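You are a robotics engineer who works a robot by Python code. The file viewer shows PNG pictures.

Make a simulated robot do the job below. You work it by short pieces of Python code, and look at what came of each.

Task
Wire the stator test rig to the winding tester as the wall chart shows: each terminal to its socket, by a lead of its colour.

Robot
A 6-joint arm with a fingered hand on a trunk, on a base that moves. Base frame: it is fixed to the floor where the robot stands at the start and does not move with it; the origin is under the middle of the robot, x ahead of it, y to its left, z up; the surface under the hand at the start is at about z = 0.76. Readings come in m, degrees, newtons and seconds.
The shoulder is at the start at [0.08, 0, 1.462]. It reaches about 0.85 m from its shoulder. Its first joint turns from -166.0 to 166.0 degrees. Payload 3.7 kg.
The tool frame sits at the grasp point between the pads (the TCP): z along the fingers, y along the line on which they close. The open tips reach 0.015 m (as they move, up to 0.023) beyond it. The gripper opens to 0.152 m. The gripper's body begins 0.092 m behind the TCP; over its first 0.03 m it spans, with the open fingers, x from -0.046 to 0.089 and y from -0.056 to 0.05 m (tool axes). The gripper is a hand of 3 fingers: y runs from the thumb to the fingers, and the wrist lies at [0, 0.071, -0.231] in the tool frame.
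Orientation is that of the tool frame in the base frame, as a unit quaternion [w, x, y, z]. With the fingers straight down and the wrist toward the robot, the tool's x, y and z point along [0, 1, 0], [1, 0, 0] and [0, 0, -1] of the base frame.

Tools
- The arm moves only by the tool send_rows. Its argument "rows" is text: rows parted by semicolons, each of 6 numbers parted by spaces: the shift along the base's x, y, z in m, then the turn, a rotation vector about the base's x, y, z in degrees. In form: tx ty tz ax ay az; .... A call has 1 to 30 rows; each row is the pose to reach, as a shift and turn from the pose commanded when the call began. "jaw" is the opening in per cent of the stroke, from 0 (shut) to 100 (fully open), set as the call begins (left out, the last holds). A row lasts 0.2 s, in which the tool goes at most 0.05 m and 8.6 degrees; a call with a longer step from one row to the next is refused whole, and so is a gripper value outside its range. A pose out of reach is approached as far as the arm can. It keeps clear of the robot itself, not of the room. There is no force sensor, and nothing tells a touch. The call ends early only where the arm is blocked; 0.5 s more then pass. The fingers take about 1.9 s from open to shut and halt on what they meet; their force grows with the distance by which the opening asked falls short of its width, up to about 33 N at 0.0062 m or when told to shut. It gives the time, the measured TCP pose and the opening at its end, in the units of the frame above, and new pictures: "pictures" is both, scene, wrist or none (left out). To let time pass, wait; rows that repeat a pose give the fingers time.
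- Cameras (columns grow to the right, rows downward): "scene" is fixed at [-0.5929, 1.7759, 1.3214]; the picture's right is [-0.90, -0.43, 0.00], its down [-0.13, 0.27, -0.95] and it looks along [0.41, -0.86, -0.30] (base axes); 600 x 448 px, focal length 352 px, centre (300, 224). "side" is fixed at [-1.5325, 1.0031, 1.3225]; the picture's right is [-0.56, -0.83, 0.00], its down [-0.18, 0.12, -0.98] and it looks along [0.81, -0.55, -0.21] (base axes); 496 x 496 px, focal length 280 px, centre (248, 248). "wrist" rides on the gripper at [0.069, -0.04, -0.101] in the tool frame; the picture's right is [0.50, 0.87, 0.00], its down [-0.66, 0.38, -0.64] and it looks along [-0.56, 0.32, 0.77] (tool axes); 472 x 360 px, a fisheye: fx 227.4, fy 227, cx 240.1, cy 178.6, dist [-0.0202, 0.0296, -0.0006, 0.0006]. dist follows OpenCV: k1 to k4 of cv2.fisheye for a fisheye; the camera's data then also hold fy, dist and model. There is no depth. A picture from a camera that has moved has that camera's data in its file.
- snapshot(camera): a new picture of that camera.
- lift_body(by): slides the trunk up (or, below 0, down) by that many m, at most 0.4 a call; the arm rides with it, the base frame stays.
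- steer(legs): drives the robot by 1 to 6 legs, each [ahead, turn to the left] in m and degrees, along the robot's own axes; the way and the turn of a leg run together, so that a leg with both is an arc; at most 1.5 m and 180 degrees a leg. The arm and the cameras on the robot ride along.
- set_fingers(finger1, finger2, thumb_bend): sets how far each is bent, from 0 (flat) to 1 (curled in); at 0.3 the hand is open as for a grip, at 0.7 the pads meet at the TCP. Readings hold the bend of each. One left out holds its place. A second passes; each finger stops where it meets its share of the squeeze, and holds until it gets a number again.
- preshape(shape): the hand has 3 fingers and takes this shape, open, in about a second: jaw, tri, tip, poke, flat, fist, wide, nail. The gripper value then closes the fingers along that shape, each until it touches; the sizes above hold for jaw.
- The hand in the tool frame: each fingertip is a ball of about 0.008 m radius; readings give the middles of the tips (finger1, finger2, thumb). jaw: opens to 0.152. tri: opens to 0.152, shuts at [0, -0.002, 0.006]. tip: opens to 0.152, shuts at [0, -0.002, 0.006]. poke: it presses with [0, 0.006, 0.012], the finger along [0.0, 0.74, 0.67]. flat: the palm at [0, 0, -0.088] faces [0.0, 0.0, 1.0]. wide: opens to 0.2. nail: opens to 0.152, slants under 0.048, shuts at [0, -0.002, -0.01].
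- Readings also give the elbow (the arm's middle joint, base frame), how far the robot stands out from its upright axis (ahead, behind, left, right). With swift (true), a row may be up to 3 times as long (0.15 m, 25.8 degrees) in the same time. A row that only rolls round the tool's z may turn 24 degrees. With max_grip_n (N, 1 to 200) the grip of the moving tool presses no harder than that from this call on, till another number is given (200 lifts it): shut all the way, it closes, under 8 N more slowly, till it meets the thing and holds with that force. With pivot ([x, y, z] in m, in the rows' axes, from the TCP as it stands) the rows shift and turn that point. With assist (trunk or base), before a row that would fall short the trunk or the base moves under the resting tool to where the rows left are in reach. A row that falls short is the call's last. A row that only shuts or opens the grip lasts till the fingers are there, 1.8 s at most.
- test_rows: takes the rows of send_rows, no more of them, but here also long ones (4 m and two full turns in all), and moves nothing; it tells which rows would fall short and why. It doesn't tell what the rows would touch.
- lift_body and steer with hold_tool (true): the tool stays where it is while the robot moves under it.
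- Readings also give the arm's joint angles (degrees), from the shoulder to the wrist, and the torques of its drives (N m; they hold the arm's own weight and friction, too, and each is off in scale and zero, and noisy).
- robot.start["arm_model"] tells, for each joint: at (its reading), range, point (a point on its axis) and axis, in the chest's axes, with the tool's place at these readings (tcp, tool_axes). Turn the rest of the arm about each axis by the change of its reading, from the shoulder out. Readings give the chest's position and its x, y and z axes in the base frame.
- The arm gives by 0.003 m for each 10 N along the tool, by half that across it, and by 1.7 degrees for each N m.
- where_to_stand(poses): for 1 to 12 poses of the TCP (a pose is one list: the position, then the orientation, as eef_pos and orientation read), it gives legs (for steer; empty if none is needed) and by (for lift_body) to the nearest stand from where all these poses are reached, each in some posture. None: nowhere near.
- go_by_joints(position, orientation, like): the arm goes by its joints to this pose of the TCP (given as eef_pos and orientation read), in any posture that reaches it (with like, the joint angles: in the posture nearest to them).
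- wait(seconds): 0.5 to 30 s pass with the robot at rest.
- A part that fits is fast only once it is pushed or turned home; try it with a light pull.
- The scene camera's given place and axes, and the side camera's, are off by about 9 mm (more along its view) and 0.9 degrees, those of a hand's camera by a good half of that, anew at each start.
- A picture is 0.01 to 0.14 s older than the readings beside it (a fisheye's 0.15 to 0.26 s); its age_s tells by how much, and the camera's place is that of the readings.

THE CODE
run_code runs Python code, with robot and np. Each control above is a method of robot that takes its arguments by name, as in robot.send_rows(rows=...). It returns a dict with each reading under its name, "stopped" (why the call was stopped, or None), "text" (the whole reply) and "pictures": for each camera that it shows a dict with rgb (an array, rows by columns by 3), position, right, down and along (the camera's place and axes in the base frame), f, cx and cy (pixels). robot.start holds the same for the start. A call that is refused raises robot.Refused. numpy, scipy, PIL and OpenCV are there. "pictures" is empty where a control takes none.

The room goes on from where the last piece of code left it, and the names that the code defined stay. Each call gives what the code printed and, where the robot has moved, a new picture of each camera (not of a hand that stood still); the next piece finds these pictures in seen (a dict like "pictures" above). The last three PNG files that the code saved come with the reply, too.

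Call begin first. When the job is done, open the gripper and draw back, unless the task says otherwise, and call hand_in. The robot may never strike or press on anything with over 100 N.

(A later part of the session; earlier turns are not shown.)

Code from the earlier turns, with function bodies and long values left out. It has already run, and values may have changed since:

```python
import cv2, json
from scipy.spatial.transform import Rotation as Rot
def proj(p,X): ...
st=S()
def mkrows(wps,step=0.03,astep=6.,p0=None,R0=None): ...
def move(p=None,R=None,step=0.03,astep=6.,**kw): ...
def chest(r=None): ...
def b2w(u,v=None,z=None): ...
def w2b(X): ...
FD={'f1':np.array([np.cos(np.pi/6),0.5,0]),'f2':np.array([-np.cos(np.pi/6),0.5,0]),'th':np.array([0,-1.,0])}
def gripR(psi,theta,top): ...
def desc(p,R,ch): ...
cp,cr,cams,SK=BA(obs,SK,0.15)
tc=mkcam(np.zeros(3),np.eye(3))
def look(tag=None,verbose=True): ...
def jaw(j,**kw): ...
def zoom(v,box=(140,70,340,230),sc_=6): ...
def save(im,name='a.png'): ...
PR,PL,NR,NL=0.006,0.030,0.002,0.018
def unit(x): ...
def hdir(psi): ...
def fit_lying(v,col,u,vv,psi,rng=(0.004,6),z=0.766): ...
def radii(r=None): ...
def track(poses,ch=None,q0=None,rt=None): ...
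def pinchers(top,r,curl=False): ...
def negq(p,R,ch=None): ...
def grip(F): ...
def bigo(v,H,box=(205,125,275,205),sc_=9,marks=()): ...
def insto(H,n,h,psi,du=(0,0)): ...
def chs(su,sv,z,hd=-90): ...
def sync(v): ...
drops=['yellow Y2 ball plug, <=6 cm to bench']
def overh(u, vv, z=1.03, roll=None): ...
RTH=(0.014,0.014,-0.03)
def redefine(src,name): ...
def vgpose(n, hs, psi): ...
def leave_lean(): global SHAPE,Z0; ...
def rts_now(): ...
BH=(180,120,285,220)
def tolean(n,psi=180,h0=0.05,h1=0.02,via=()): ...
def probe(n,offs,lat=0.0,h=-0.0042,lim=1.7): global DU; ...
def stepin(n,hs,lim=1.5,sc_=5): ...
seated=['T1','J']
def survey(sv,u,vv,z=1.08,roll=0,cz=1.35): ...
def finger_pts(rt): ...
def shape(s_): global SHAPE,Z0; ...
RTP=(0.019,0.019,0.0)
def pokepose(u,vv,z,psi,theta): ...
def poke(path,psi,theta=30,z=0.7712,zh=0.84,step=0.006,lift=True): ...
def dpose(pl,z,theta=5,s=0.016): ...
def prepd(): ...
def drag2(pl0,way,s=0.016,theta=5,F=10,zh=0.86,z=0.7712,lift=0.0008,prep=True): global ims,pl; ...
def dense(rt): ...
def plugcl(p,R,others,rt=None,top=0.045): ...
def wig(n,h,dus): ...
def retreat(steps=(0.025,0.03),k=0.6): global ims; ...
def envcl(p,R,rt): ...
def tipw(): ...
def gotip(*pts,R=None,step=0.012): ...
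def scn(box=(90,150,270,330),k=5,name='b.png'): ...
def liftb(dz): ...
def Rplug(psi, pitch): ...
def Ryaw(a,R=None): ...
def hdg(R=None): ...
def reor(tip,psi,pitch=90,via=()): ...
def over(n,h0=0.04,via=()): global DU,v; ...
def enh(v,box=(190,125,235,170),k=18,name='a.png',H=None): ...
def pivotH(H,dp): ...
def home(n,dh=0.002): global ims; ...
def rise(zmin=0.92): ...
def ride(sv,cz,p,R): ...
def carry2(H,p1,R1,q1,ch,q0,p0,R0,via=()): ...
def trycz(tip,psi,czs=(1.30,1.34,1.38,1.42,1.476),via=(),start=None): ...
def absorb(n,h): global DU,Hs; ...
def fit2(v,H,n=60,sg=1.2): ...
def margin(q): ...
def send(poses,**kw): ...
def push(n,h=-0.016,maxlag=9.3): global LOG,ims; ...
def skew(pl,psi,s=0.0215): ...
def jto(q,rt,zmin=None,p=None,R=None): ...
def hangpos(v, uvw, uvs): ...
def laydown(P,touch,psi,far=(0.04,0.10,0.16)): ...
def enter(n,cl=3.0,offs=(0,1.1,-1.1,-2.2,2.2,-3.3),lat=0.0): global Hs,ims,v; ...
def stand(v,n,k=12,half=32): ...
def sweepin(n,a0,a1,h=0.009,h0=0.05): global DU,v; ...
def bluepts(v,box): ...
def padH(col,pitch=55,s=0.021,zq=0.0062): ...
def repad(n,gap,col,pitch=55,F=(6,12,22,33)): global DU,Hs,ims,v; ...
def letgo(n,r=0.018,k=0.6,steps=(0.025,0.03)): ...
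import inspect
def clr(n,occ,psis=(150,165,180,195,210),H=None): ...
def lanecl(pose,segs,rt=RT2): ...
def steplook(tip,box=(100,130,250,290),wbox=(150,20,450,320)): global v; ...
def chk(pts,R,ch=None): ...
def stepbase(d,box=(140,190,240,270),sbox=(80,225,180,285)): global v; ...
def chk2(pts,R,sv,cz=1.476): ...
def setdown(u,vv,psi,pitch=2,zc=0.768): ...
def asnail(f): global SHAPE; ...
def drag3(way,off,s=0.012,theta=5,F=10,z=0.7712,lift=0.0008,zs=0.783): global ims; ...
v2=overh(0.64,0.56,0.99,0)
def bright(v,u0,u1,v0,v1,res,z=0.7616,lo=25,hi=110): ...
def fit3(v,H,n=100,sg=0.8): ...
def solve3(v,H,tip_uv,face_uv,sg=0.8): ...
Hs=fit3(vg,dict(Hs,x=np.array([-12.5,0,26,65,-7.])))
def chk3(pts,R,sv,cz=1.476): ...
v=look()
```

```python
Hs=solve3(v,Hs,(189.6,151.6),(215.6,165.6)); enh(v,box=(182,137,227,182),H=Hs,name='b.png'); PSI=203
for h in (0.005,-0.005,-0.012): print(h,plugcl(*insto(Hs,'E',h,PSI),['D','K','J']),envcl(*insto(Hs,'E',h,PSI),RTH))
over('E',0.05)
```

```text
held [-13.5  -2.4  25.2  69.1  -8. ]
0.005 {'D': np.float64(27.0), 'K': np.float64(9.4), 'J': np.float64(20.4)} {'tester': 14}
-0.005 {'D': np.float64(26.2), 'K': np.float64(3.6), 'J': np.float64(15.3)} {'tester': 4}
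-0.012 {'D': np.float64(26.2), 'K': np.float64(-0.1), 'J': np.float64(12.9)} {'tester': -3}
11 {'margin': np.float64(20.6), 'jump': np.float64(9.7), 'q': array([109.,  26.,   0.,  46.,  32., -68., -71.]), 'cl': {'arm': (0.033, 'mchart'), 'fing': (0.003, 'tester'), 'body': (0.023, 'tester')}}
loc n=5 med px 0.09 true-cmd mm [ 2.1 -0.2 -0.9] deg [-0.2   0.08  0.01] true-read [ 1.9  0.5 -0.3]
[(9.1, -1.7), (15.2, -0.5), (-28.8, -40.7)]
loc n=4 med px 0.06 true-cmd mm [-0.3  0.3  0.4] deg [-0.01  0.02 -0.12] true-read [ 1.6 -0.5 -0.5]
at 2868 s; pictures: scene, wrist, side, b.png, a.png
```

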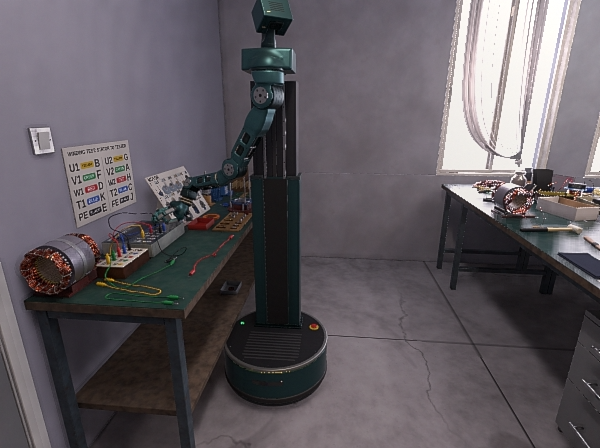

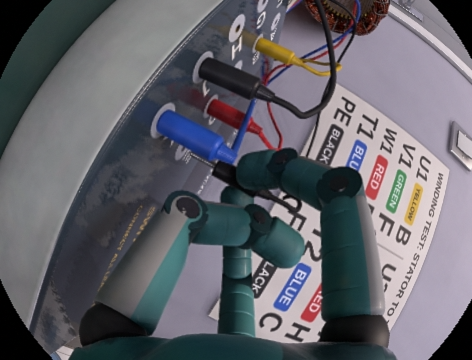

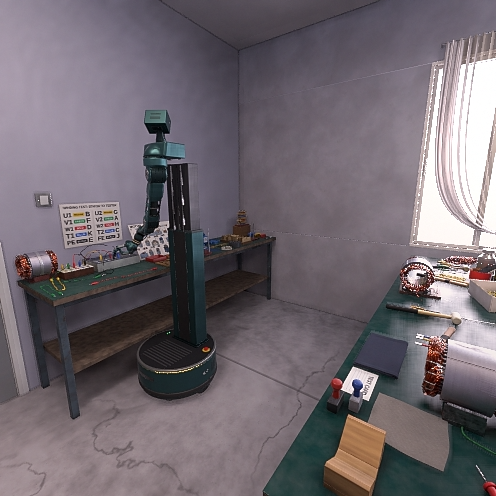

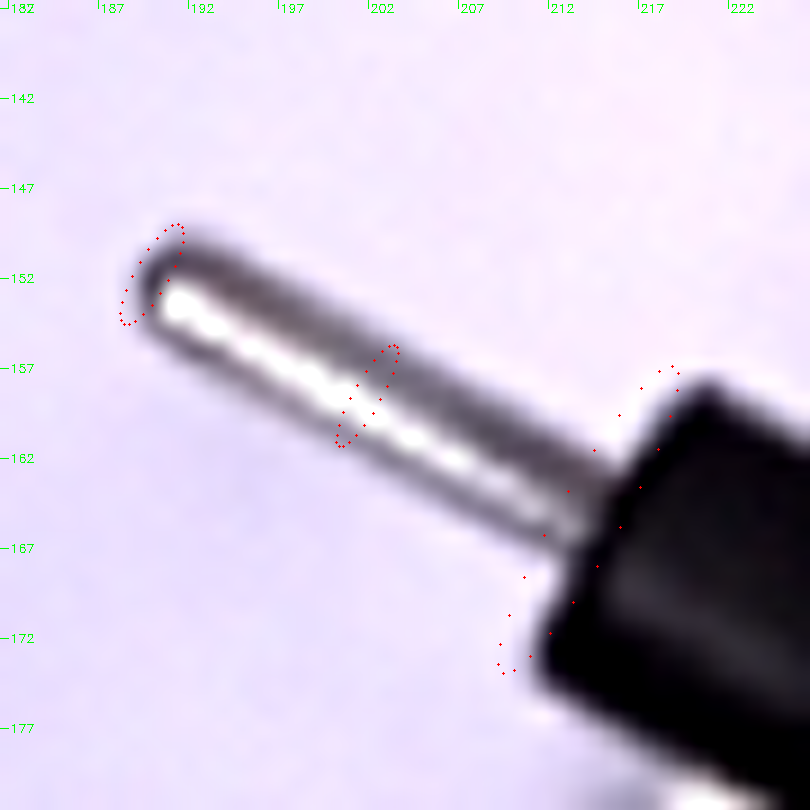

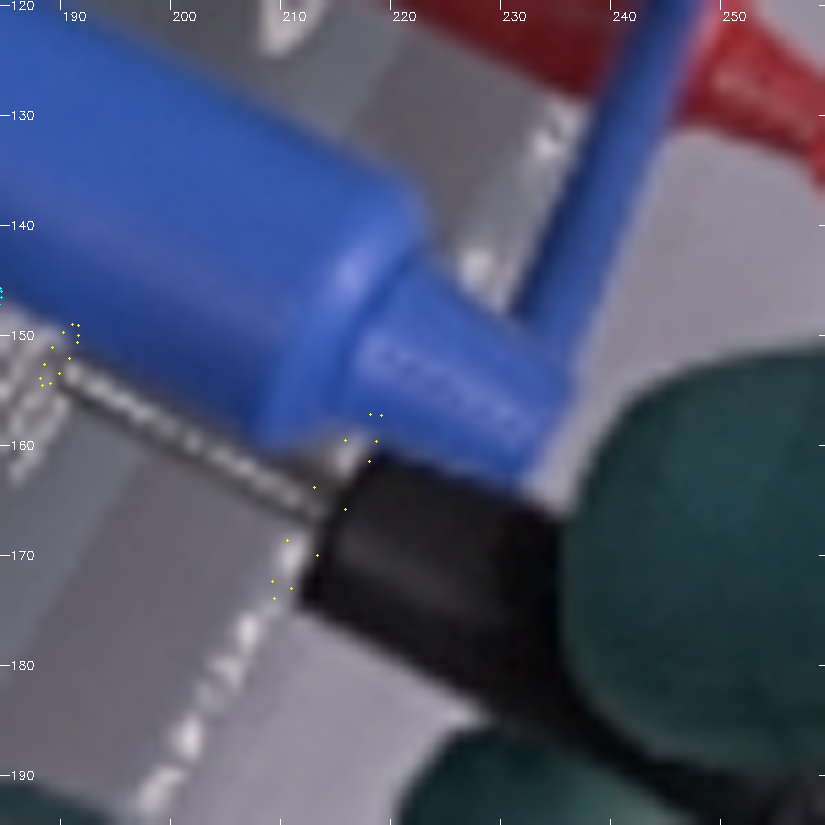

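```python
def seen_sock(n,ps_,h=0.004):
    p,R=insto(Hs,n,h,ps_); C=p+R@tc['position']; o={}
    for k in seated:
        if k==n or np.linalg.norm(SK[k]-SK[n])>0.08: continue
        a=(SK[n]-C)[:2]; b=(SK[k]-C)[:2]; t=(a@b)/(a@a)
        if 0<t<1: o[k]=round(float(np.cross(unit(np.r_[a,0]),np.r_[b,0])[2]*1000),1)
    return o
for ps_ in (188,192,196,200,204,208,212,216):
    Ht=dict(Hs)
    while Ht['x'][3]>54: Ht=pivotH(Ht,1)
    print(ps_,seen_sock('E',ps_),plugcl(*insto(Hs,'E',-0.005,ps_),['K','J']),plugcl(*insto(Hs,'E',-0.008,ps_),['K']),plugcl(*insto(Ht,'E',-0.012,ps_),['K','J']),plugcl(*insto(Ht,'E',-0.02,ps_),['K','J']),desc(*insto(Hs,'E',-0.008,ps_),chest()),envcl(*insto(Hs,'E',-0.005,ps_),RTH))
```

```text
188 {'J': 28.8, 'K': -5.0, 'D': 33.8} {'K': np.float64(-1.5), 'J': np.float64(9.6)} {'K': np.float64(-1.5)} {'K': np.float64(-6.8), 'J': np.float64(10.0)} {'K': np.float64(-6.8), 'J': np.float64(5.0)} 27,-63,-50 e62 {'tester': 4}
192 {'J': 32.1, 'K': -1.9, 'D': 34.0} {'K': np.float64(1.6), 'J': np.float64(10.8)} {'K': np.float64(1.6)} {'K': np.float64(-3.7), 'J': np.float64(9.3)} {'K': np.float64(-3.7), 'J': np.float64(4.0)} 29,-65,-55 e58 {'tester': 4}
196 {'J': 35.1, 'K': 1.2} {'K': np.float64(4.6), 'J': np.float64(12.2)} {'K': np.float64(4.6)} {'K': np.float64(-0.7), 'J': np.float64(9.0)} {'K': np.float64(-0.7), 'J': np.float64(3.7)} 30,-66,-61 e54 {'tester': 4}
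200 {'J': 38.1, 'K': 4.2} {'K': np.float64(4.8), 'J': np.float64(14.0)} {'K': np.float64(3.6)} {'K': np.float64(2.4), 'J': np.float64(9.1)} {'K': np.float64(2.4), 'J': np.float64(4.1)} 31,-67,-66 e49 {'tester': 4}
204 {'J': 40.8, 'K': 7.3} {'K': np.float64(3.2), 'J': np.float64(15.7)} {'K': np.float64(1.8)} {'K': np.float64(5.4), 'J': np.float64(9.6)} {'K': np.float64(5.4), 'J': np.float64(5.0)} 31,-67,-72 e43 {'tester': 4, 'mchart': 28}
208 {'J': 43.3, 'K': 10.3} {'K': np.float64(2.0), 'J': np.float64(17.7)} {'K': np.float64(0.2)} {'K': np.float64(8.4), 'J': np.float64(10.6)} {'K': np.float64(7.0), 'J': np.float64(6.5)} 32,-66,-78 e35 {'tester': 4, 'mchart': 17}
212 {'J': 45.6, 'K': 13.2} {'K': np.float64(1.1), 'J': np.float64(19.8)} {'K': np.float64(-1.0)} {'K': np.float64(6.9), 'J': np.float64(12.0)} {'K': np.float64(4.5), 'J': np.float64(8.3)} 34,-62,-87 e20 {'tester': 4, 'mchart': 7}
216 {'J': 47.7, 'K': 16.1} {'K': np.float64(0.6), 'J': np.float64(22.0)} {'K': np.float64(-1.6)} {'K': np.float64(5.2), 'J': np.float64(13.5)} {'K': np.float64(2.1), 'J': np.float64(10.4)} - {'tester': 4, 'mchart': -4}
at 2868 s; pictures: none, as the robot has not moved
```

```python
PSI=206; move(*insto(Hs,'E',0.005,PSI),step=0.003,astep=1.5); v=look()
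if v['nf']>=4: sync(v); move(*insto(Hs,'E',0.003,PSI),step=0.003); v=look()
def sockim2(v,n,H,k=12,box=(170,132,235,187)):
    im=zoom(v,box,k).copy(); f=lambda uv:tuple(int(round(t)) for t in (np.array(uv)-box[:2]+0.5)*k-0.5); a=np.linspace(0,2*np.pi,24)
    for uv in proj(v['cam'],SK[n]+np.c_[NR*np.cos(a),NR*np.sin(a),0*a]): cv2.circle(im,f(uv),1,(0,255,255),-1)
    c,d=H['c'],H['d']; n_=unit(np.cross(d,[1,0,0.])); m=np.cross(d,n_)
    for s_,r_ in((NL,NR),(0,PR)):
        for uv in proj(tc,c+d*s_+r_*(np.outer(np.cos(a),n_)+np.outer(np.sin(a),m))): cv2.circle(im,f(uv),1,(255,255,0),-1)
    return im
save(sockim2(v,'E',Hs,15),'a.png')
```

```text
loc n=4 med px 0.05 true-cmd mm [-1.2  0.4  0.6] deg [ 0.14 -0.11 -0.05] true-read [ 0.9 -0.7  0.2]
loc n=4 med px 0.08 true-cmd mm [-0.5 -0.9 -0. ] deg [ 0.16 -0.11 -0.06] true-read [0.9 0.4 1.2]
at 2871 s; pictures: scene, wrist, side, a.png
```

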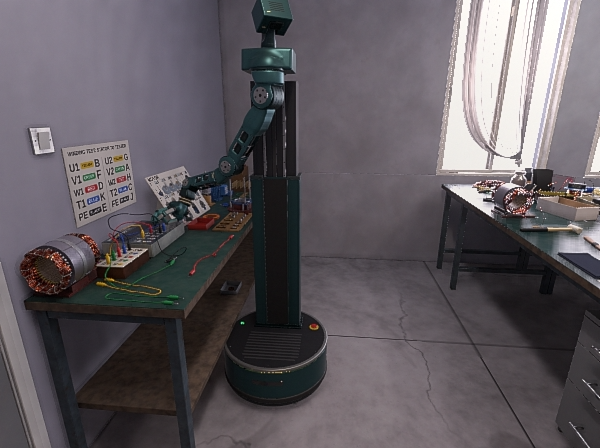

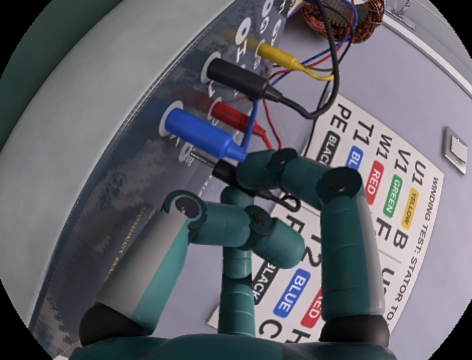

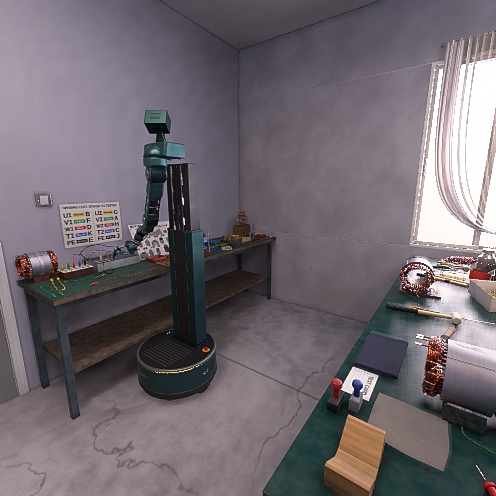

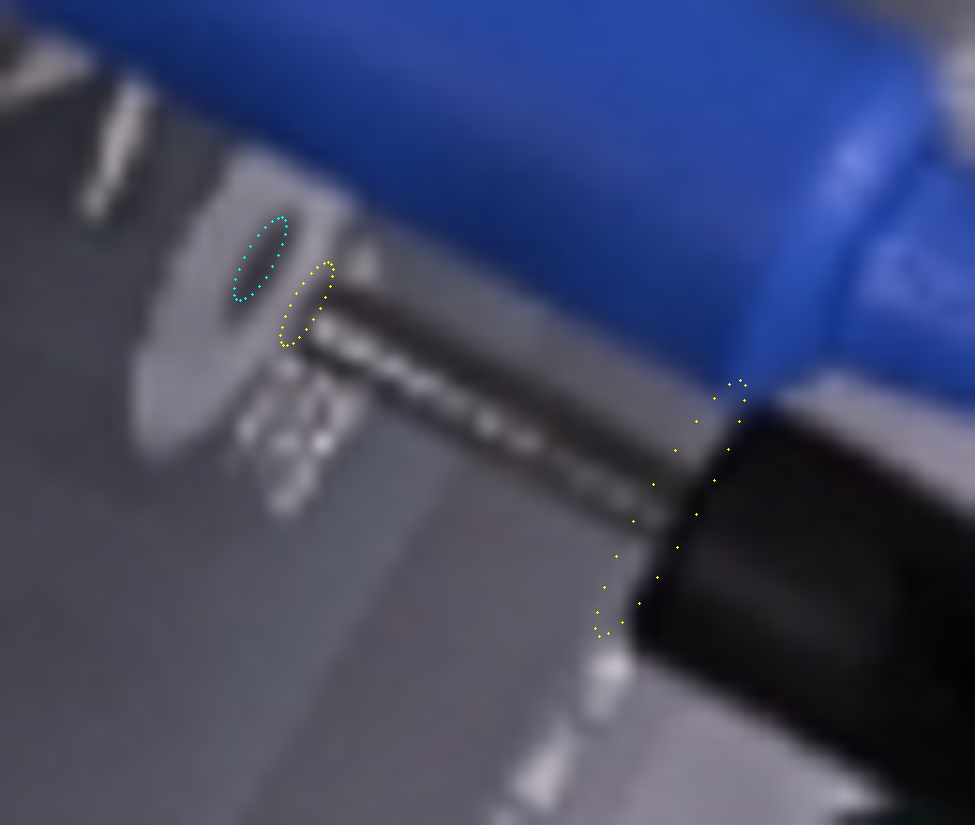

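```python
src=inspect.getsource(probe).replace("v['nf']>=5","v['nf']>=4"); redefine(src,'probe')
sync(v); ok=enter('E',cl=3); print(ok)
v=look(); save(sockim2(v,'E',Hs,12,(175,125,255,190)),'b.png')
```

```text
off 0 [ 0.3 -0.8  2. ] 3 10.04
off 1.1 [0.3 0.  1.8] 3 10.61
off -1.1 [-1.2  0.1  1.9] 3 11.29
off -2.2 [ 0.9 -0.5  1.7] 3 10.75
DU [-0.00215631 -0.00043626]
absorbed [-13.3  -2.1  26.   66.4  -9.8]
-0.008 [-0.3 -0.1 -0.5] 7 [12.63, -0.29, 4.91] [(-7.2, -15.4), (7.8, -1.7), (-28.9, -41.7)]
-0.012 [-0.2 -0.3  0.3] 7 [12.59, -0.78, 4.95] [(-8.6, -15.5), (7.8, -1.7), (-28.5, -41.2)]
[-11.4  -1.8  29.2  51.3  -8.3] {'tester': 4}
True
loc n=7 med px 0.04 true-cmd mm [-0.3 -0.3  0.3] deg [-0.01  0.23  0.26] true-read [ 0.6 -1.3  0.9]
at 2896 s; pictures: scene, wrist, side, a.png, b.png
```

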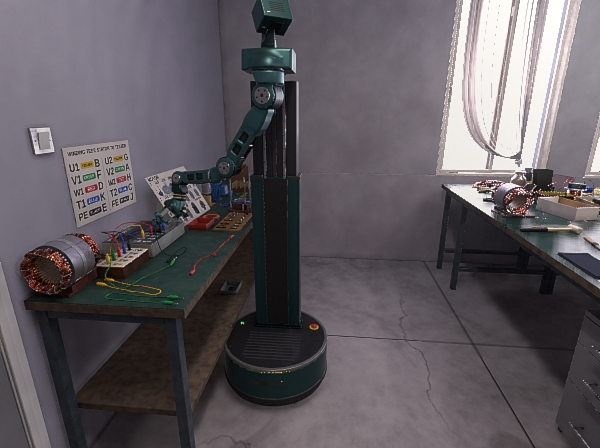

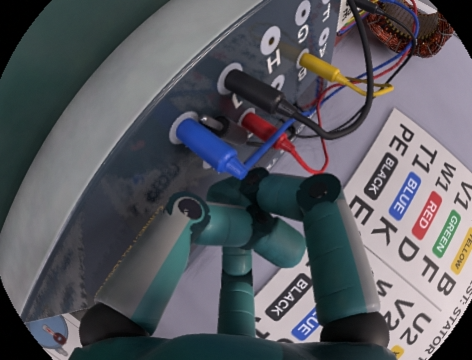

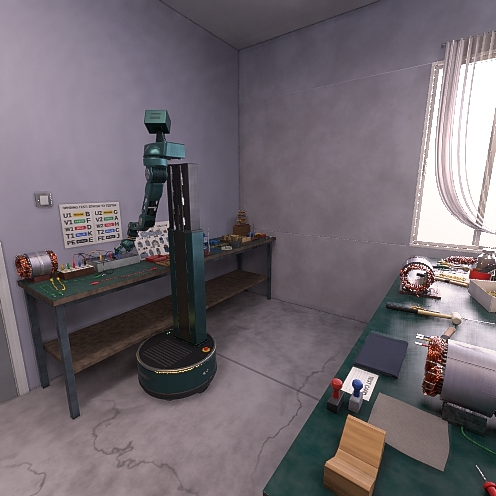

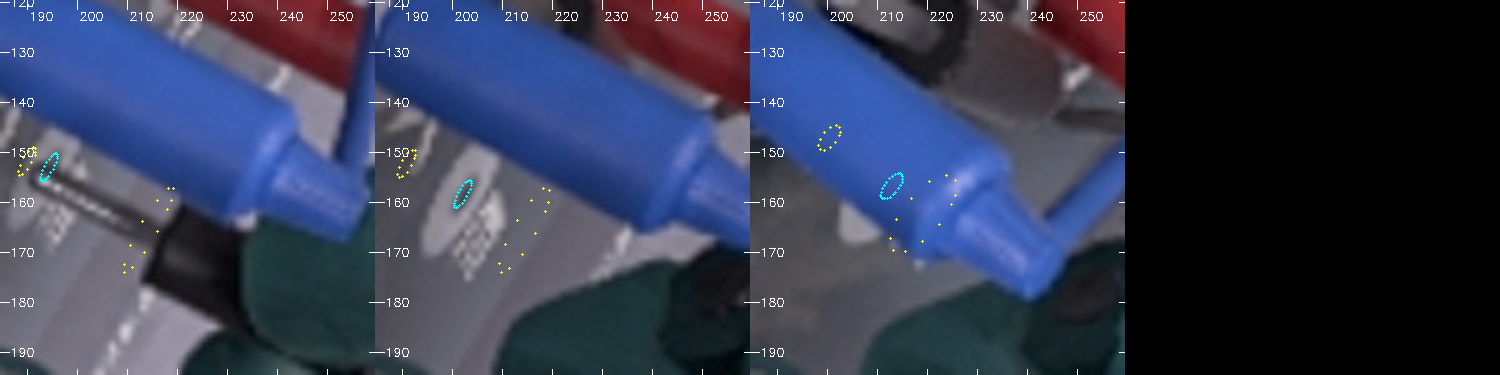

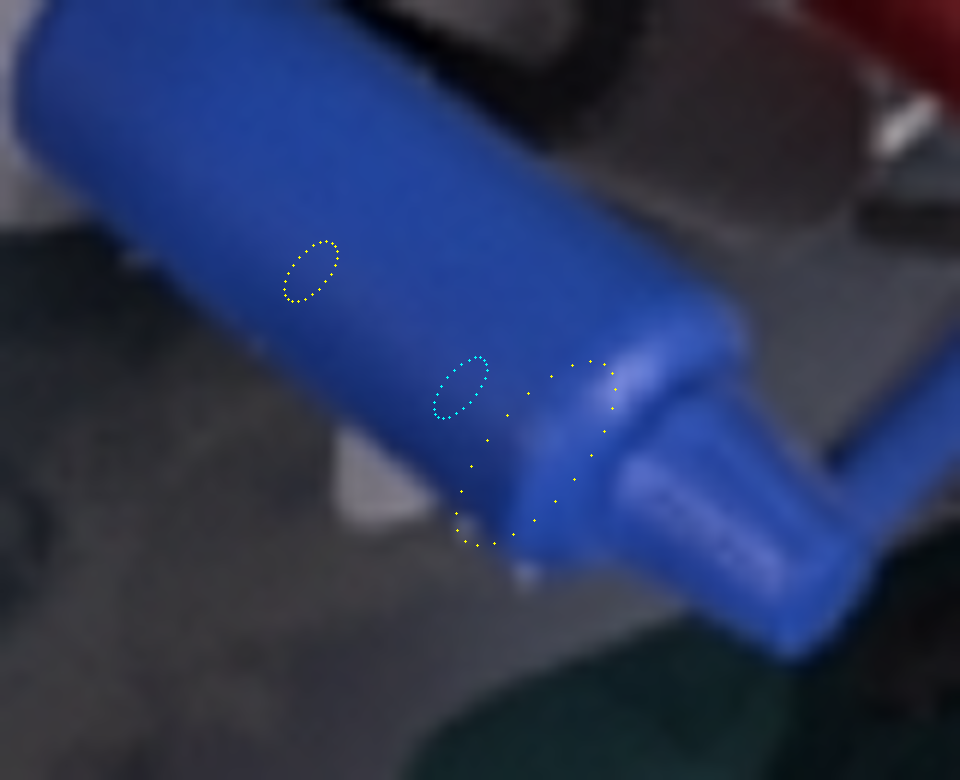

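```python
drops.append('black plug slipped at E onto the tester panel'); grip(200); move(st.p+[0,0,0.015],step=0.005); pinchers('th',0.015); print(radii())
move(st.p+[0,0,0.05],step=0.01); v=look(); save(zoom(v,(60,0,360,240),4),'a.png'); scn((100,190,200,270),11)
```

```text
[(15.0, 5.9), (15.8, 7.4), (-30.2, -40.4)]
loc n=6 med px 0.07 true-cmd mm [-0.3 -0.1 -0.2] deg [-0.09  0.3   0.21] true-read [-0.2 -0.   0.4]
at 2900 s; pictures: scene, wrist, side, a.png, b.png
```

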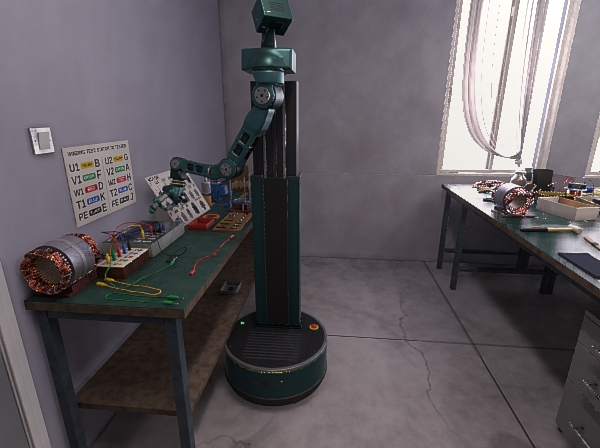

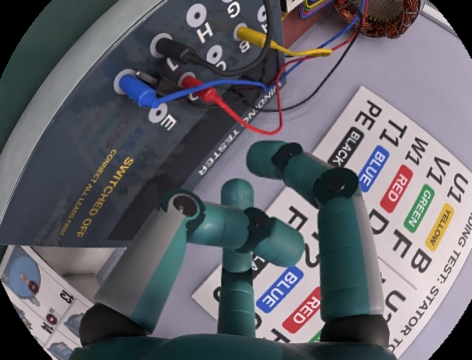

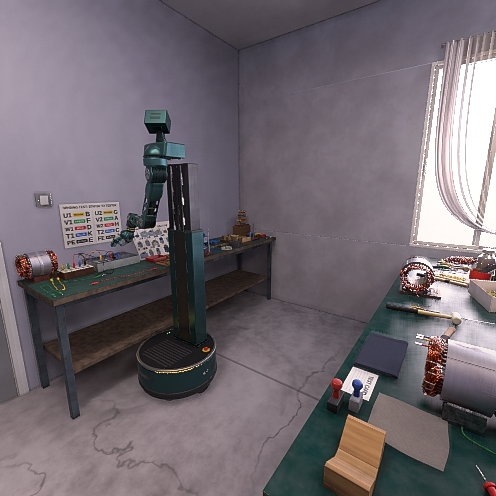

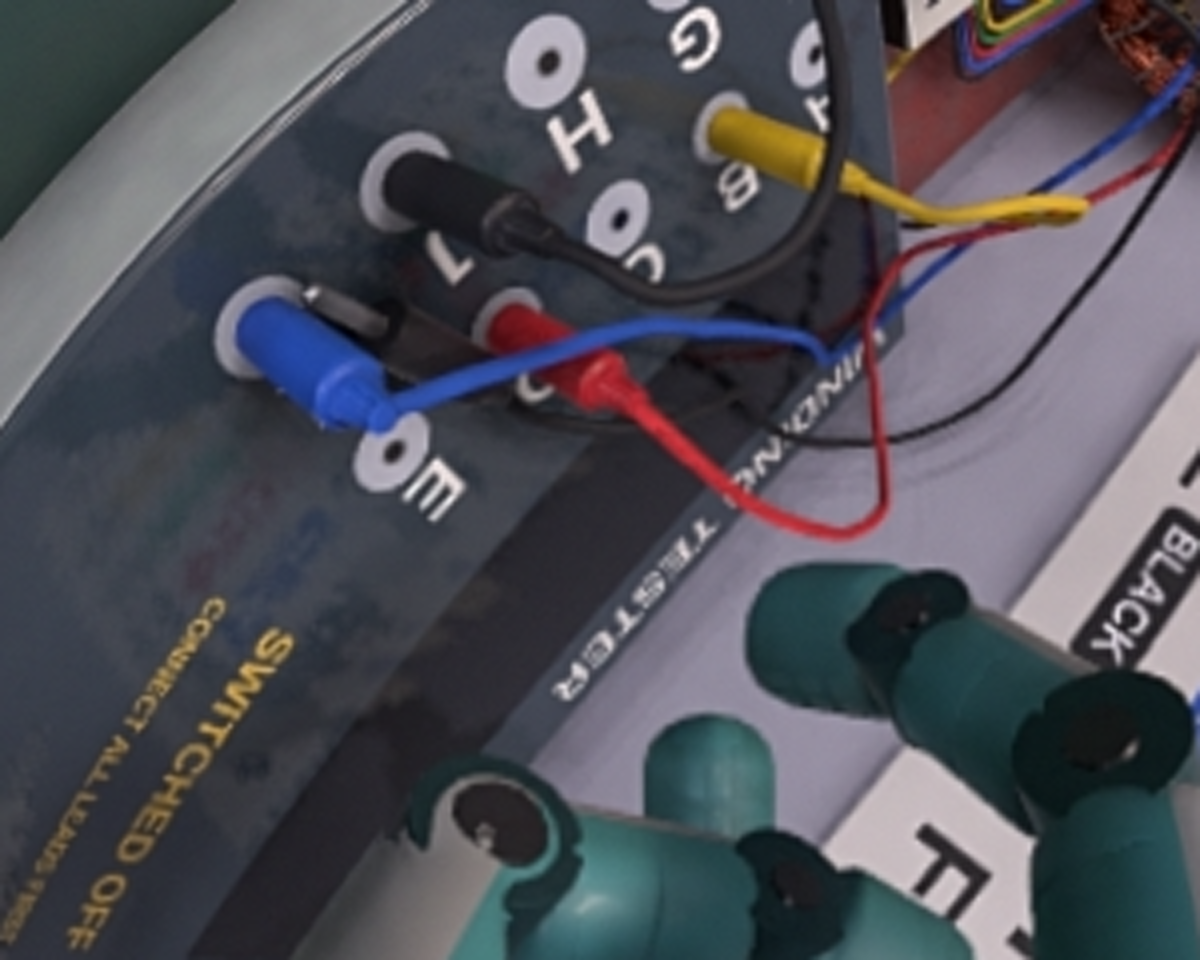

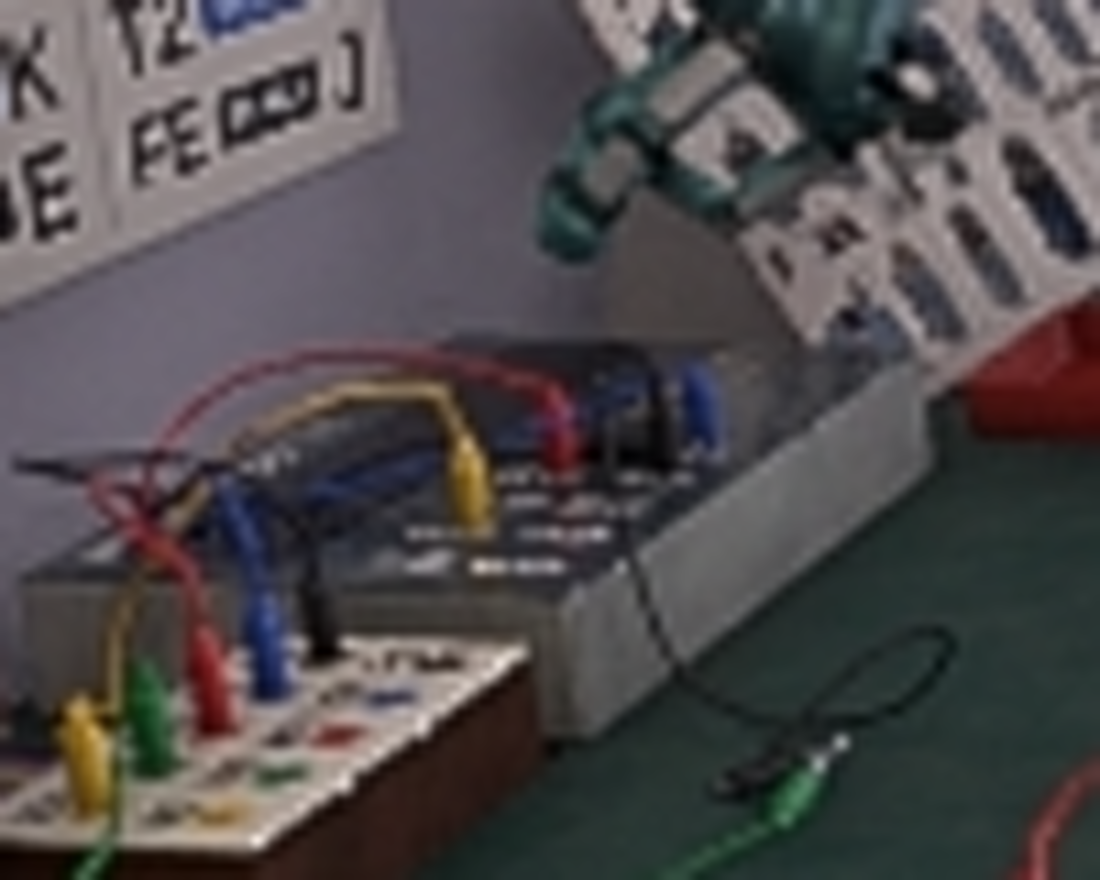

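```python
move(st.p+b2w(-0.03,0,0.05)-b2w(0,0,0),step=0.012); rise(0.98); shape('jaw'); jaw(100)
vo=overh(0.84,0.43,1.10,0); save(bright(vo,0.77,1.0,0.36,0.68,0.0003,z=0.826,lo=10,hi=170),'a.png')
pl=fit_lying(vo,'black',0.825,0.44,190,rng=(0.006,15),z=0.8262); print(pl['b'].round(4),pl['psi'],pl['score'])
```

```text
loc n=16 med px 0.04 true-cmd mm [ 0.1 -1.4  0.8] deg [-0.06  0.11  0.1 ] true-read [-0.7 -0.5 -0.6]
[0.824  0.44   0.8262] 212.1769603034724 19.54596710205078
at 2911 s; pictures: scene, wrist, side, a.png
```

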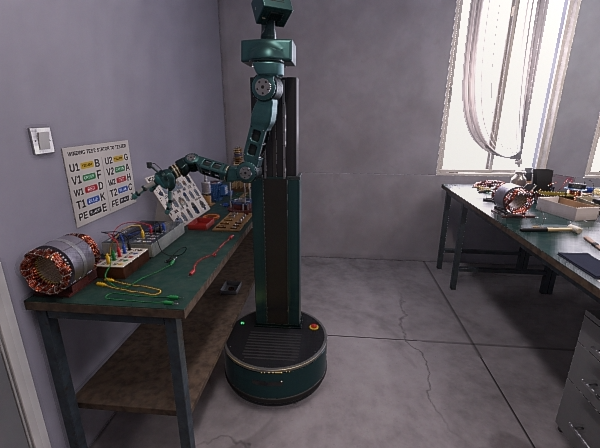

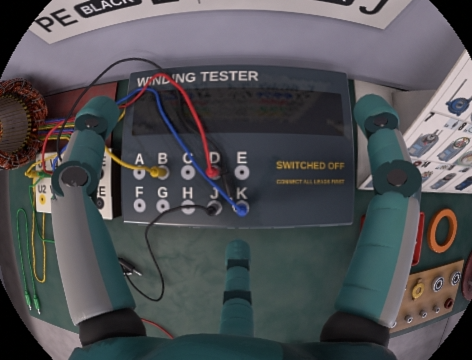

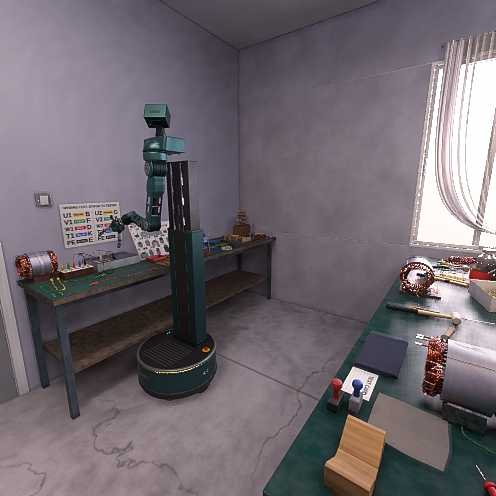

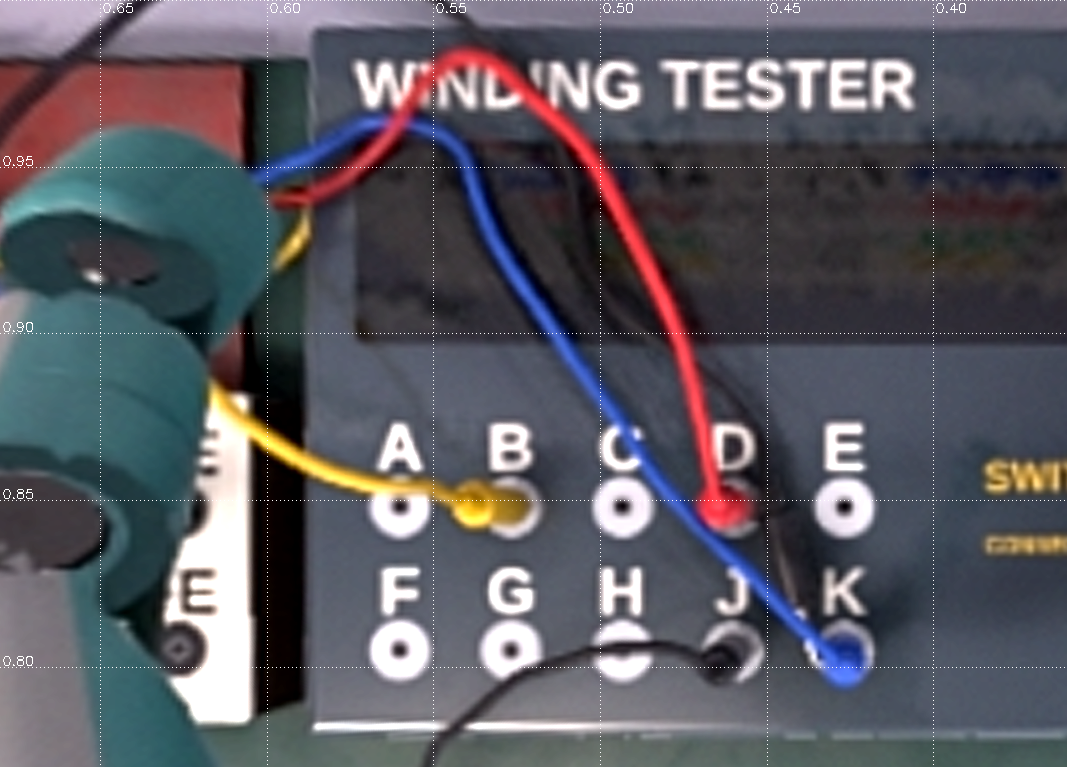

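```python
v2=overh(0.85,0.40,1.035,0)
save(bright(v2,0.79,0.96,0.39,0.54,0.00016,z=0.826,lo=15,hi=110),'a.png'); save(bright(vo,0.79,0.96,0.39,0.54,0.00016,z=0.826,lo=15,hi=110),'b.png')
pl=fit_lying(v2,'black',0.818,0.441,193,rng=(0.004,8),z=0.8262); print(pl['b'].round(4),pl['psi'],pl['score'])
```

```text
Traceback (most recent call last):
  File "code377", line 1, in <module>
    v2=overh(0.85,0.40,1.035,0)
  File "code99", line 10, in overh
    jgoto(p,R,q,(0.084,)*3,lim=0.02); v=look(); sync(v); return v
    ~~~~~^^^^^^^^^^^^^^^^^^^^^^^^^^^
  File "code39", line 14, in jgoto
    if min(x[0] for x in pi.values())<lim: raise RuntimeError('clearance %s'%pi)
                                           ^^^^^^^^^^^^^^^^^^^^^^^^^^^^^^^^^^^^^
RuntimeError: clearance {'arm': (0.108, 'mchart'), 'fing': (0.014, 'tester'), 'body': (0.087, 'mchart')}
at 2911 s; pictures: none, as the robot has not moved
```

```python
save(bright(vo,0.79,0.96,0.39,0.54,0.00016,z=0.826,lo=15,hi=110),'b.png')
pl=fit_lying(vo,'black',0.818,0.441,193,rng=(0.003,6),z=0.8262); print(pl['b'].round(4),pl['psi'],pl['score'])
```

```text
[0.8194 0.4405 0.8262] 195.76291262306836 15.998766899108887
at 2911 s; pictures: b.png
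```

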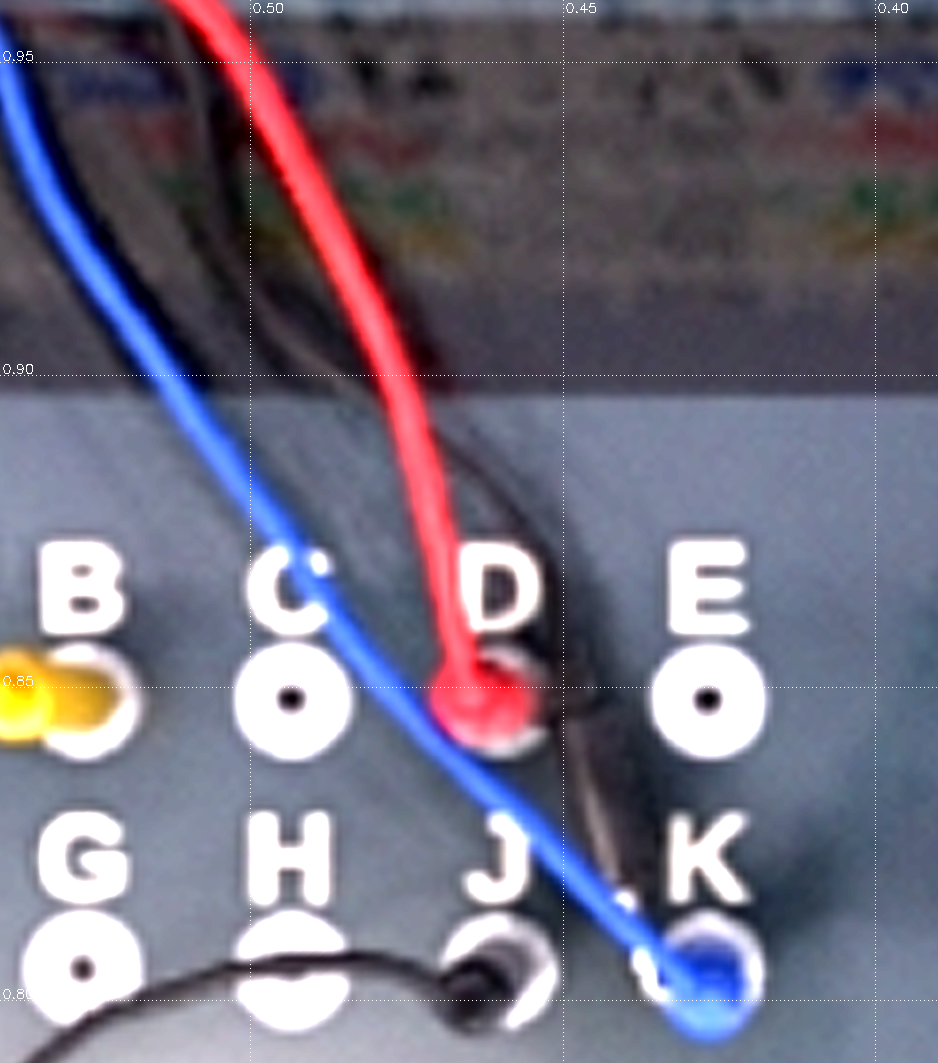

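```python
shape('poke'); TP=np.array(st.r['fingertips'])[2]; print(np.array(st.r['fingertips']).round(4))
def pk(u,vv,z,psi,theta): R=gripR(psi,theta,'th'); return b2w(u,vv,z)-R@TP,R
for psi in (-90,-70,-50):
  for th in (-10,0,10,20):
    o=[]
    for x in ((0.873,0.469,0.8295),(0.875,0.45,0.8295),(0.88,0.42,0.8295),(0.895,0.36,0.8295)):
        p,R=pk(*x,psi,th); o.append(min(plugcl(p,R,['D','K','J','B'],RTP).values()))
    print(psi,th,o,envcl(*pk(0.873,0.469,0.8295,psi,th),RTP),envcl(p,R,RTP),[desc(*pk(0.873,0.469,0.8295,psi,th),chs(0.315,sv,1.32,90)) for sv in (0.5,0.6)],desc(p,R,chs(0.315,0.55,1.32,90)))
```

```text
[[ 0.0144  0.009  -0.0307]
 [-0.0165  0.0085 -0.031 ]
 [-0.0007  0.003   0.0045]]
-90 -10 [np.float64(-0.8), np.float64(-9.1), np.float64(13.3), np.float64(43.3)] {'tester': -3} {'tester': -3, 'mchart': 2} ['-', '-'] -
-90 0 [np.float64(5.2), np.float64(-11.4), np.float64(8.9), np.float64(35.3)] {'tester': -2} {'tester': -2, 'mchart': 22} ['-', '-'] -
-90 10 [np.float64(8.4), np.float64(-6.4), np.float64(3.4), np.float64(28.4)] {'tester': -1} {'tester': -1} ['-', '-'] -
-90 20 [np.float64(8.2), np.float64(-1.2), np.float64(-0.7), np.float64(23.5)] {'tester': -1} {'tester': -1} ['-', '-'] -
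-70 -10 [np.float64(-8.5), np.float64(0.8), np.float64(8.1), np.float64(59.2)] {'tester': -3} {'tester': -3, 'mchart': -19} ['-29,-72,-104 e28', '-'] -
-70 0 [np.float64(-2.8), np.float64(-4.2), np.float64(1.8), np.float64(49.4)] {'tester': -2} {'tester': -2, 'mchart': 0} ['-39,-76,-100 e38', '-37,-68,-108 e35'] -
-70 10 [np.float64(2.9), np.float64(-8.8), np.float64(-1.2), np.float64(40.4)] {'tester': -1} {'tester': -1, 'mchart': 19} ['-50,-77,-94 e40', '-48,-70,-102 e42'] -
-70 20 [np.float64(8.4), np.float64(-10.3), np.float64(1.0), np.float64(32.9)] {'tester': -1} {'tester': -1} ['-61,-78,-86 e35', '-59,-70,-95 e43'] -
-50 -10 [np.float64(-8.5), np.float64(6.4), np.float64(21.8), np.float64(76.4)] {'tester': -3} {'tester': -3, 'mchart': -29} ['-24,-67,-125 e36', '-21,-56,-133 e22'] -
-50 0 [np.float64(-11.1), np.float64(1.9), np.float64(11.8), np.float64(67.2)] {'tester': -2} {'tester': -2, 'mchart': -14} ['-32,-69,-122 e51', '-28,-62,-131 e48'] -
-50 10 [np.float64(-8.4), np.float64(0.7), np.float64(2.0), np.float64(58.8)] {'tester': -1} {'tester': -1, 'mchart': 2} ['-43,-67,-116 e58', '-37,-60,-126 e59'] -37,-50,-126 e42 | 142,50,53 e42
-50 20 [np.float64(-9.5), np.float64(-4.1), np.float64(-6.3), np.float64(50.4)] {'tester': -1} {'tester': -1, 'mchart': 18} ['-54,-65,-109 e61', '-49,-56,-118 e64'] -49,-48,-118 e51 | 130,48,61 e51
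at 2913 s; pictures: scene, wrist, side
```

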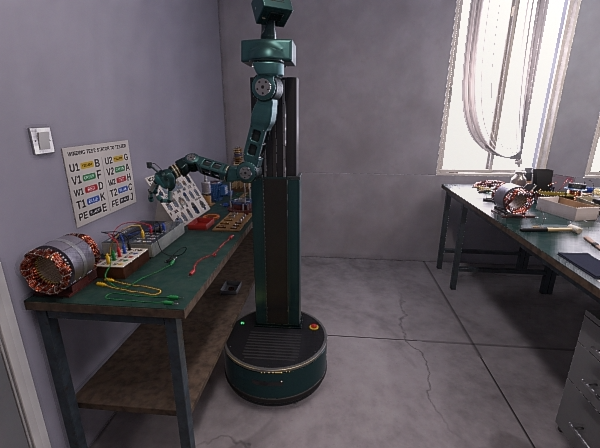

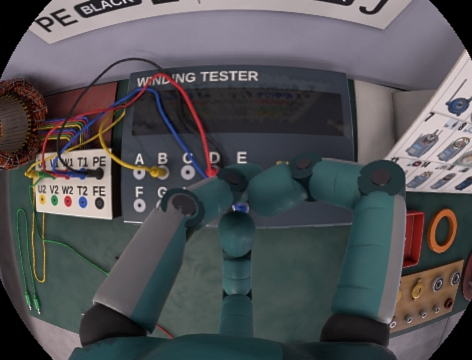

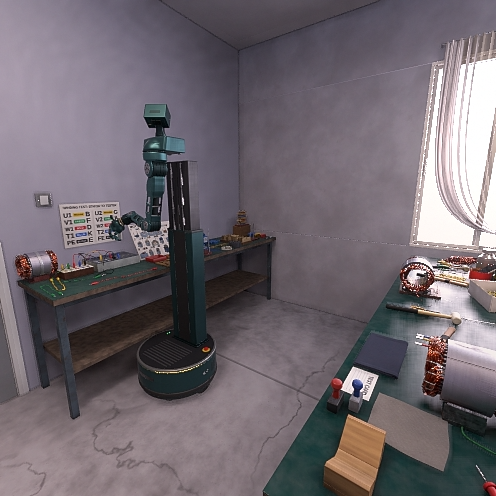

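```python
def RTof(f): return tuple(0.0 if k==f else 0.019 for k in ('f1','f2','th'))
def pkf(f,u,vv,z,psi,theta,lean=0):
    R=gripR(psi,theta,f); R=Rot.from_rotvec(hdir(psi)*np.radians(lean)).as_matrix()@R; return b2w(u,vv,z)-R@(np.array([0,0,0.005])-FD[f]*0.002),R
PATH=[(0.874,0.470,0.8295),(0.877,0.455,0.8295),(0.88,0.44,0.8295),(0.885,0.42,0.8295),(0.895,0.375,0.8295)]
res=[]
for f in ('th','f1','f2'):
  for psi in range(-180,180,15):
    for th in (-20,-10,0,10,20,30):
      for le in (-20,0,20):
        c=min(min(plugcl(*pkf(f,*x,psi,th,le),['D','K','J','B'],RTof(f),top=0.038).values()) for x in PATH[:4])
        if c<3: continue
        e0=envcl(*pkf(f,*PATH[-1],psi,th,le),RTof(f))
        if e0.get('tester',9)<-2 or e0.get('wall',30)<10 or e0.get('mchart',30)<-10: continue
        for sv in (0.25,0.42,0.6):
            ch=chs(0.315,sv,1.30,90); qs=[negq(*pkf(f,*x,psi,th,le),ch) for x in (PATH[0],PATH[-1])]
            if any(q is None for q in qs): continue
            m=min(margin(q) for q in qs); el=min(q[3] for q in qs)
            if m>6 and el>30: res.append((c,f,psi,th,le,sv,round(m),round(el),e0,qs[0].round()))
res.sort(key=lambda t:-t[0])
for r_ in res[:40]: print(r_)
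```

```text
(np.float64(4.1), 'th', 0, 0, 0, 0.25, 9, 44, {'tester': -2, 'mchart': 9}, array([  66.,   47.,    0.,   44.,  -19.,  -55., -150.]))
at 2913 s; pictures: none, as the robot has not moved
```

```python
C0=w2b(vo['cam']['position']); box=(165,60,285,130); k=10
im=v['rgb'][box[1]:box[3],box[0]:box[2]].astype(np.float32); im=np.clip((im-15)/(120-15),0,1)*255; im=cv2.resize(im,None,fx=k,fy=k,interpolation=cv2.INTER_CUBIC).clip(0,255).astype(np.uint8)
for a in ((0.862,0.4515),(0.872,0.453),(0.881,0.459),(0.888,0.467),(0.900,0.487),(0.915,0.501),(0.935,0.506),(0.955,0.511)):
    A=np.array([*a,0.826])
    for z,col in ((0.8218,(255,0,0)),(0.827,(255,255,0)),(0.832,(0,255,0)),(0.84,(0,255,255))):
        X=C0+(A-C0)*(C0[2]-z)/(C0[2]-0.826); uv=proj(v['cam'],b2w(X)); cv2.circle(im,tuple(int(round(t)) for t in (uv-box[:2]+0.5)*k-0.5),3,col,-1)
save(im,'a.png')
```

```text
at 2913 s; pictures: a.png
```

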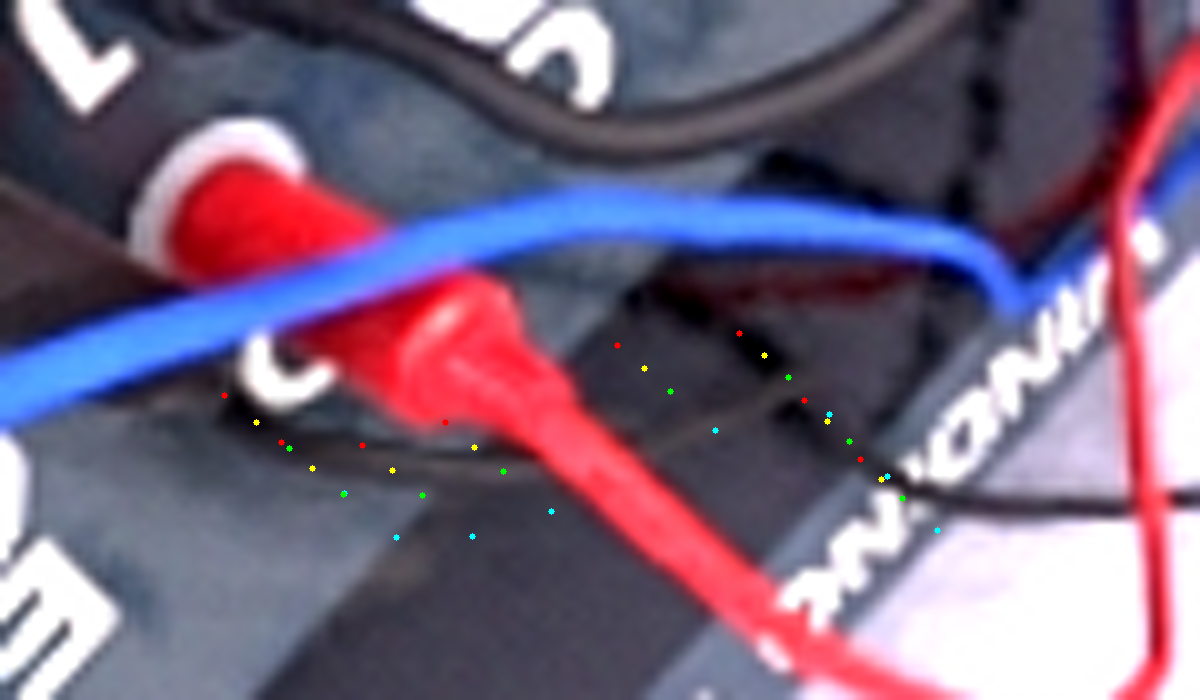

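```python
PATH=[(0.887,0.487,0.8305),(0.894,0.47,0.8305),(0.90,0.45,0.8305),(0.903,0.425,0.8305),(0.90,0.36,0.8305)]
res=[]
for f in ('th','f1','f2'):
  for psi in range(-105,106,15):
    for th in (-10,0,10,20,30):
      for le in (-15,0,15):
        c=min(min(plugcl(*pkf(f,*x,psi,th,le),['D','K','J','B'],RTof(f),top=0.038).values()) for x in PATH[:4])
        if c<2: continue
        e0=envcl(*pkf(f,*PATH[-1],psi,th,le),RTof(f))
        if e0.get('tester',9)<-1 or e0.get('wall',30)<8 or e0.get('mchart',30)<-10: continue
        for sv in (0.2,0.35,0.5,0.62):
          for cz in (1.22,1.30):
            ch=chs(0.315,sv,cz,90); qs=[negq(*pkf(f,*x,psi,th,le),ch) for x in (PATH[0],PATH[-1])]
            if any(q is None for q in qs): continue
            m=min(margin(q) for q in qs); el=min(q[3] for q in qs)
            if m>6 and el>28: res.append((c,f,psi,th,le,sv,cz,round(m),round(el),e0,qs[0].round()))
res.sort(key=lambda t:-t[0]); seen_=set()
for r_ in res:
    if r_[1:5] in seen_: continue
    seen_.add(r_[1:5]); print(r_)
    if len(seen_)>30: break
```

```text
(np.float64(11.3), 'f2', 15, 10, 15, 0.35, 1.22, 13, 29, {'tester': 0, 'mchart': 3}, array([  77.,   64.,    0.,   29.,  -20., -102.,  -63.]))
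(np.float64(8.5), 'th', -30, 0, -15, 0.5, 1.22, 14, 47, {'tester': 0, 'mchart': 10}, array([  82.,   50.,    0.,   53.,  -34.,  -78., -148.]))
(np.float64(7.7), 'th', -15, 0, -15, 0.35, 1.22, 11, 44, {'tester': 0, 'mchart': 17}, array([  68.,   55.,    0.,   44.,  -35.,  -74., -146.]))
(np.float64(6.3), 'th', 0, 0, 0, 0.2, 1.22, 10, 32, {'tester': -1, 'mchart': -6}, array([  60.,   61.,    0.,   32.,  -22.,  -59., -145.]))
(np.float64(5.0), 'f2', 15, 20, 15, 0.35, 1.22, 7, 58, {'tester': 0, 'mchart': -2}, array([  77.,   50.,    0.,   58.,  -20., -108.,  -62.]))
(np.float64(4.5), 'f2', 0, 10, 15, 0.35, 1.22, 7, 30, {'tester': 0, 'mchart': 7}, array([  77.,   63.,    0.,   30.,  -17., -108.,  -48.]))
(np.float64(3.0), 'th', -45, 10, -15, 0.5, 1.22, 31, 50, {'tester': 0, 'mchart': 24}, array([  79.,   49.,    0.,   52.,  -48.,  -81., -132.]))
(np.float64(2.9), 'f2', 60, -10, 0, 0.5, 1.22, 28, 36, {'tester': -1, 'mchart': 15}, array([  81.,   55.,    0.,   43.,  -44.,  -87., -117.]))
(np.float64(2.4), 'th', -30, 10, -15, 0.35, 1.22, 28, 43, {'tester': 0, 'mchart': 22}, array([  65.,   54.,    0.,   43.,  -48.,  -77., -129.]))
at 2913 s; pictures: none, as the robot has not moved
```

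```python
PK=lambda u,vv,z: pkf('th',u,vv,z,-30,0,-15)
p,R=PK(0.895,0.41,0.94); print(desc(p,R,chs(0.315,0.48,1.25,90)),desc(*PK(0.887,0.487,0.8305),chs(0.315,0.48,1.25,90)),desc(*PK(0.90,0.35,0.8305),chs(0.315,0.48,1.25,90)))
for cz in (1.22,1.25,1.28):
    ch=chs(0.315,0.48,cz,90); q0=negq(p,R,ch)
    if q0 is None: print(cz,None); continue
    print(cz,track(mkrows([PK(0.895,0.41,0.853),PK(0.887,0.487,0.853)]+[PK(*x) for x in PATH]+[PK(0.90,0.35,0.8305),PK(0.90,0.36,0.90)],0.012,p0=p,R0=R),ch,q0,RTP))
```

```text
-30,-85,-159 e60 -35,-73,-142 e45 -30,-64,-153 e41
1.22 {'margin': np.float64(9.5), 'jump': np.float64(2.1), 'q': array([  93.,   56.,    0.,   57.,  -28.,  -81., -162.]), 'cl': {'arm': (0.075, 'wall'), 'fing': (-0.001, 'tester'), 'body': (0.0, 'mchart')}}
1.25 {'margin': np.float64(11.8), 'jump': np.float64(2.9), 'q': array([  93.,   54.,    0.,   54.,  -29.,  -77., -160.]), 'cl': {'arm': (0.075, 'wall'), 'fing': (-0.001, 'tester'), 'body': (0.0, 'mchart')}}
1.28 {'margin': np.float64(14.5), 'jump': np.float64(4.8), 'q': array([  93.,   53.,    0.,   50.,  -29.,  -72., -158.]), 'cl': {'arm': (0.075, 'wall'), 'fing': (-0.001, 'tester'), 'body': (0.0, 'mchart')}}
at 2913 s; pictures: none, as the robot has not moved
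```

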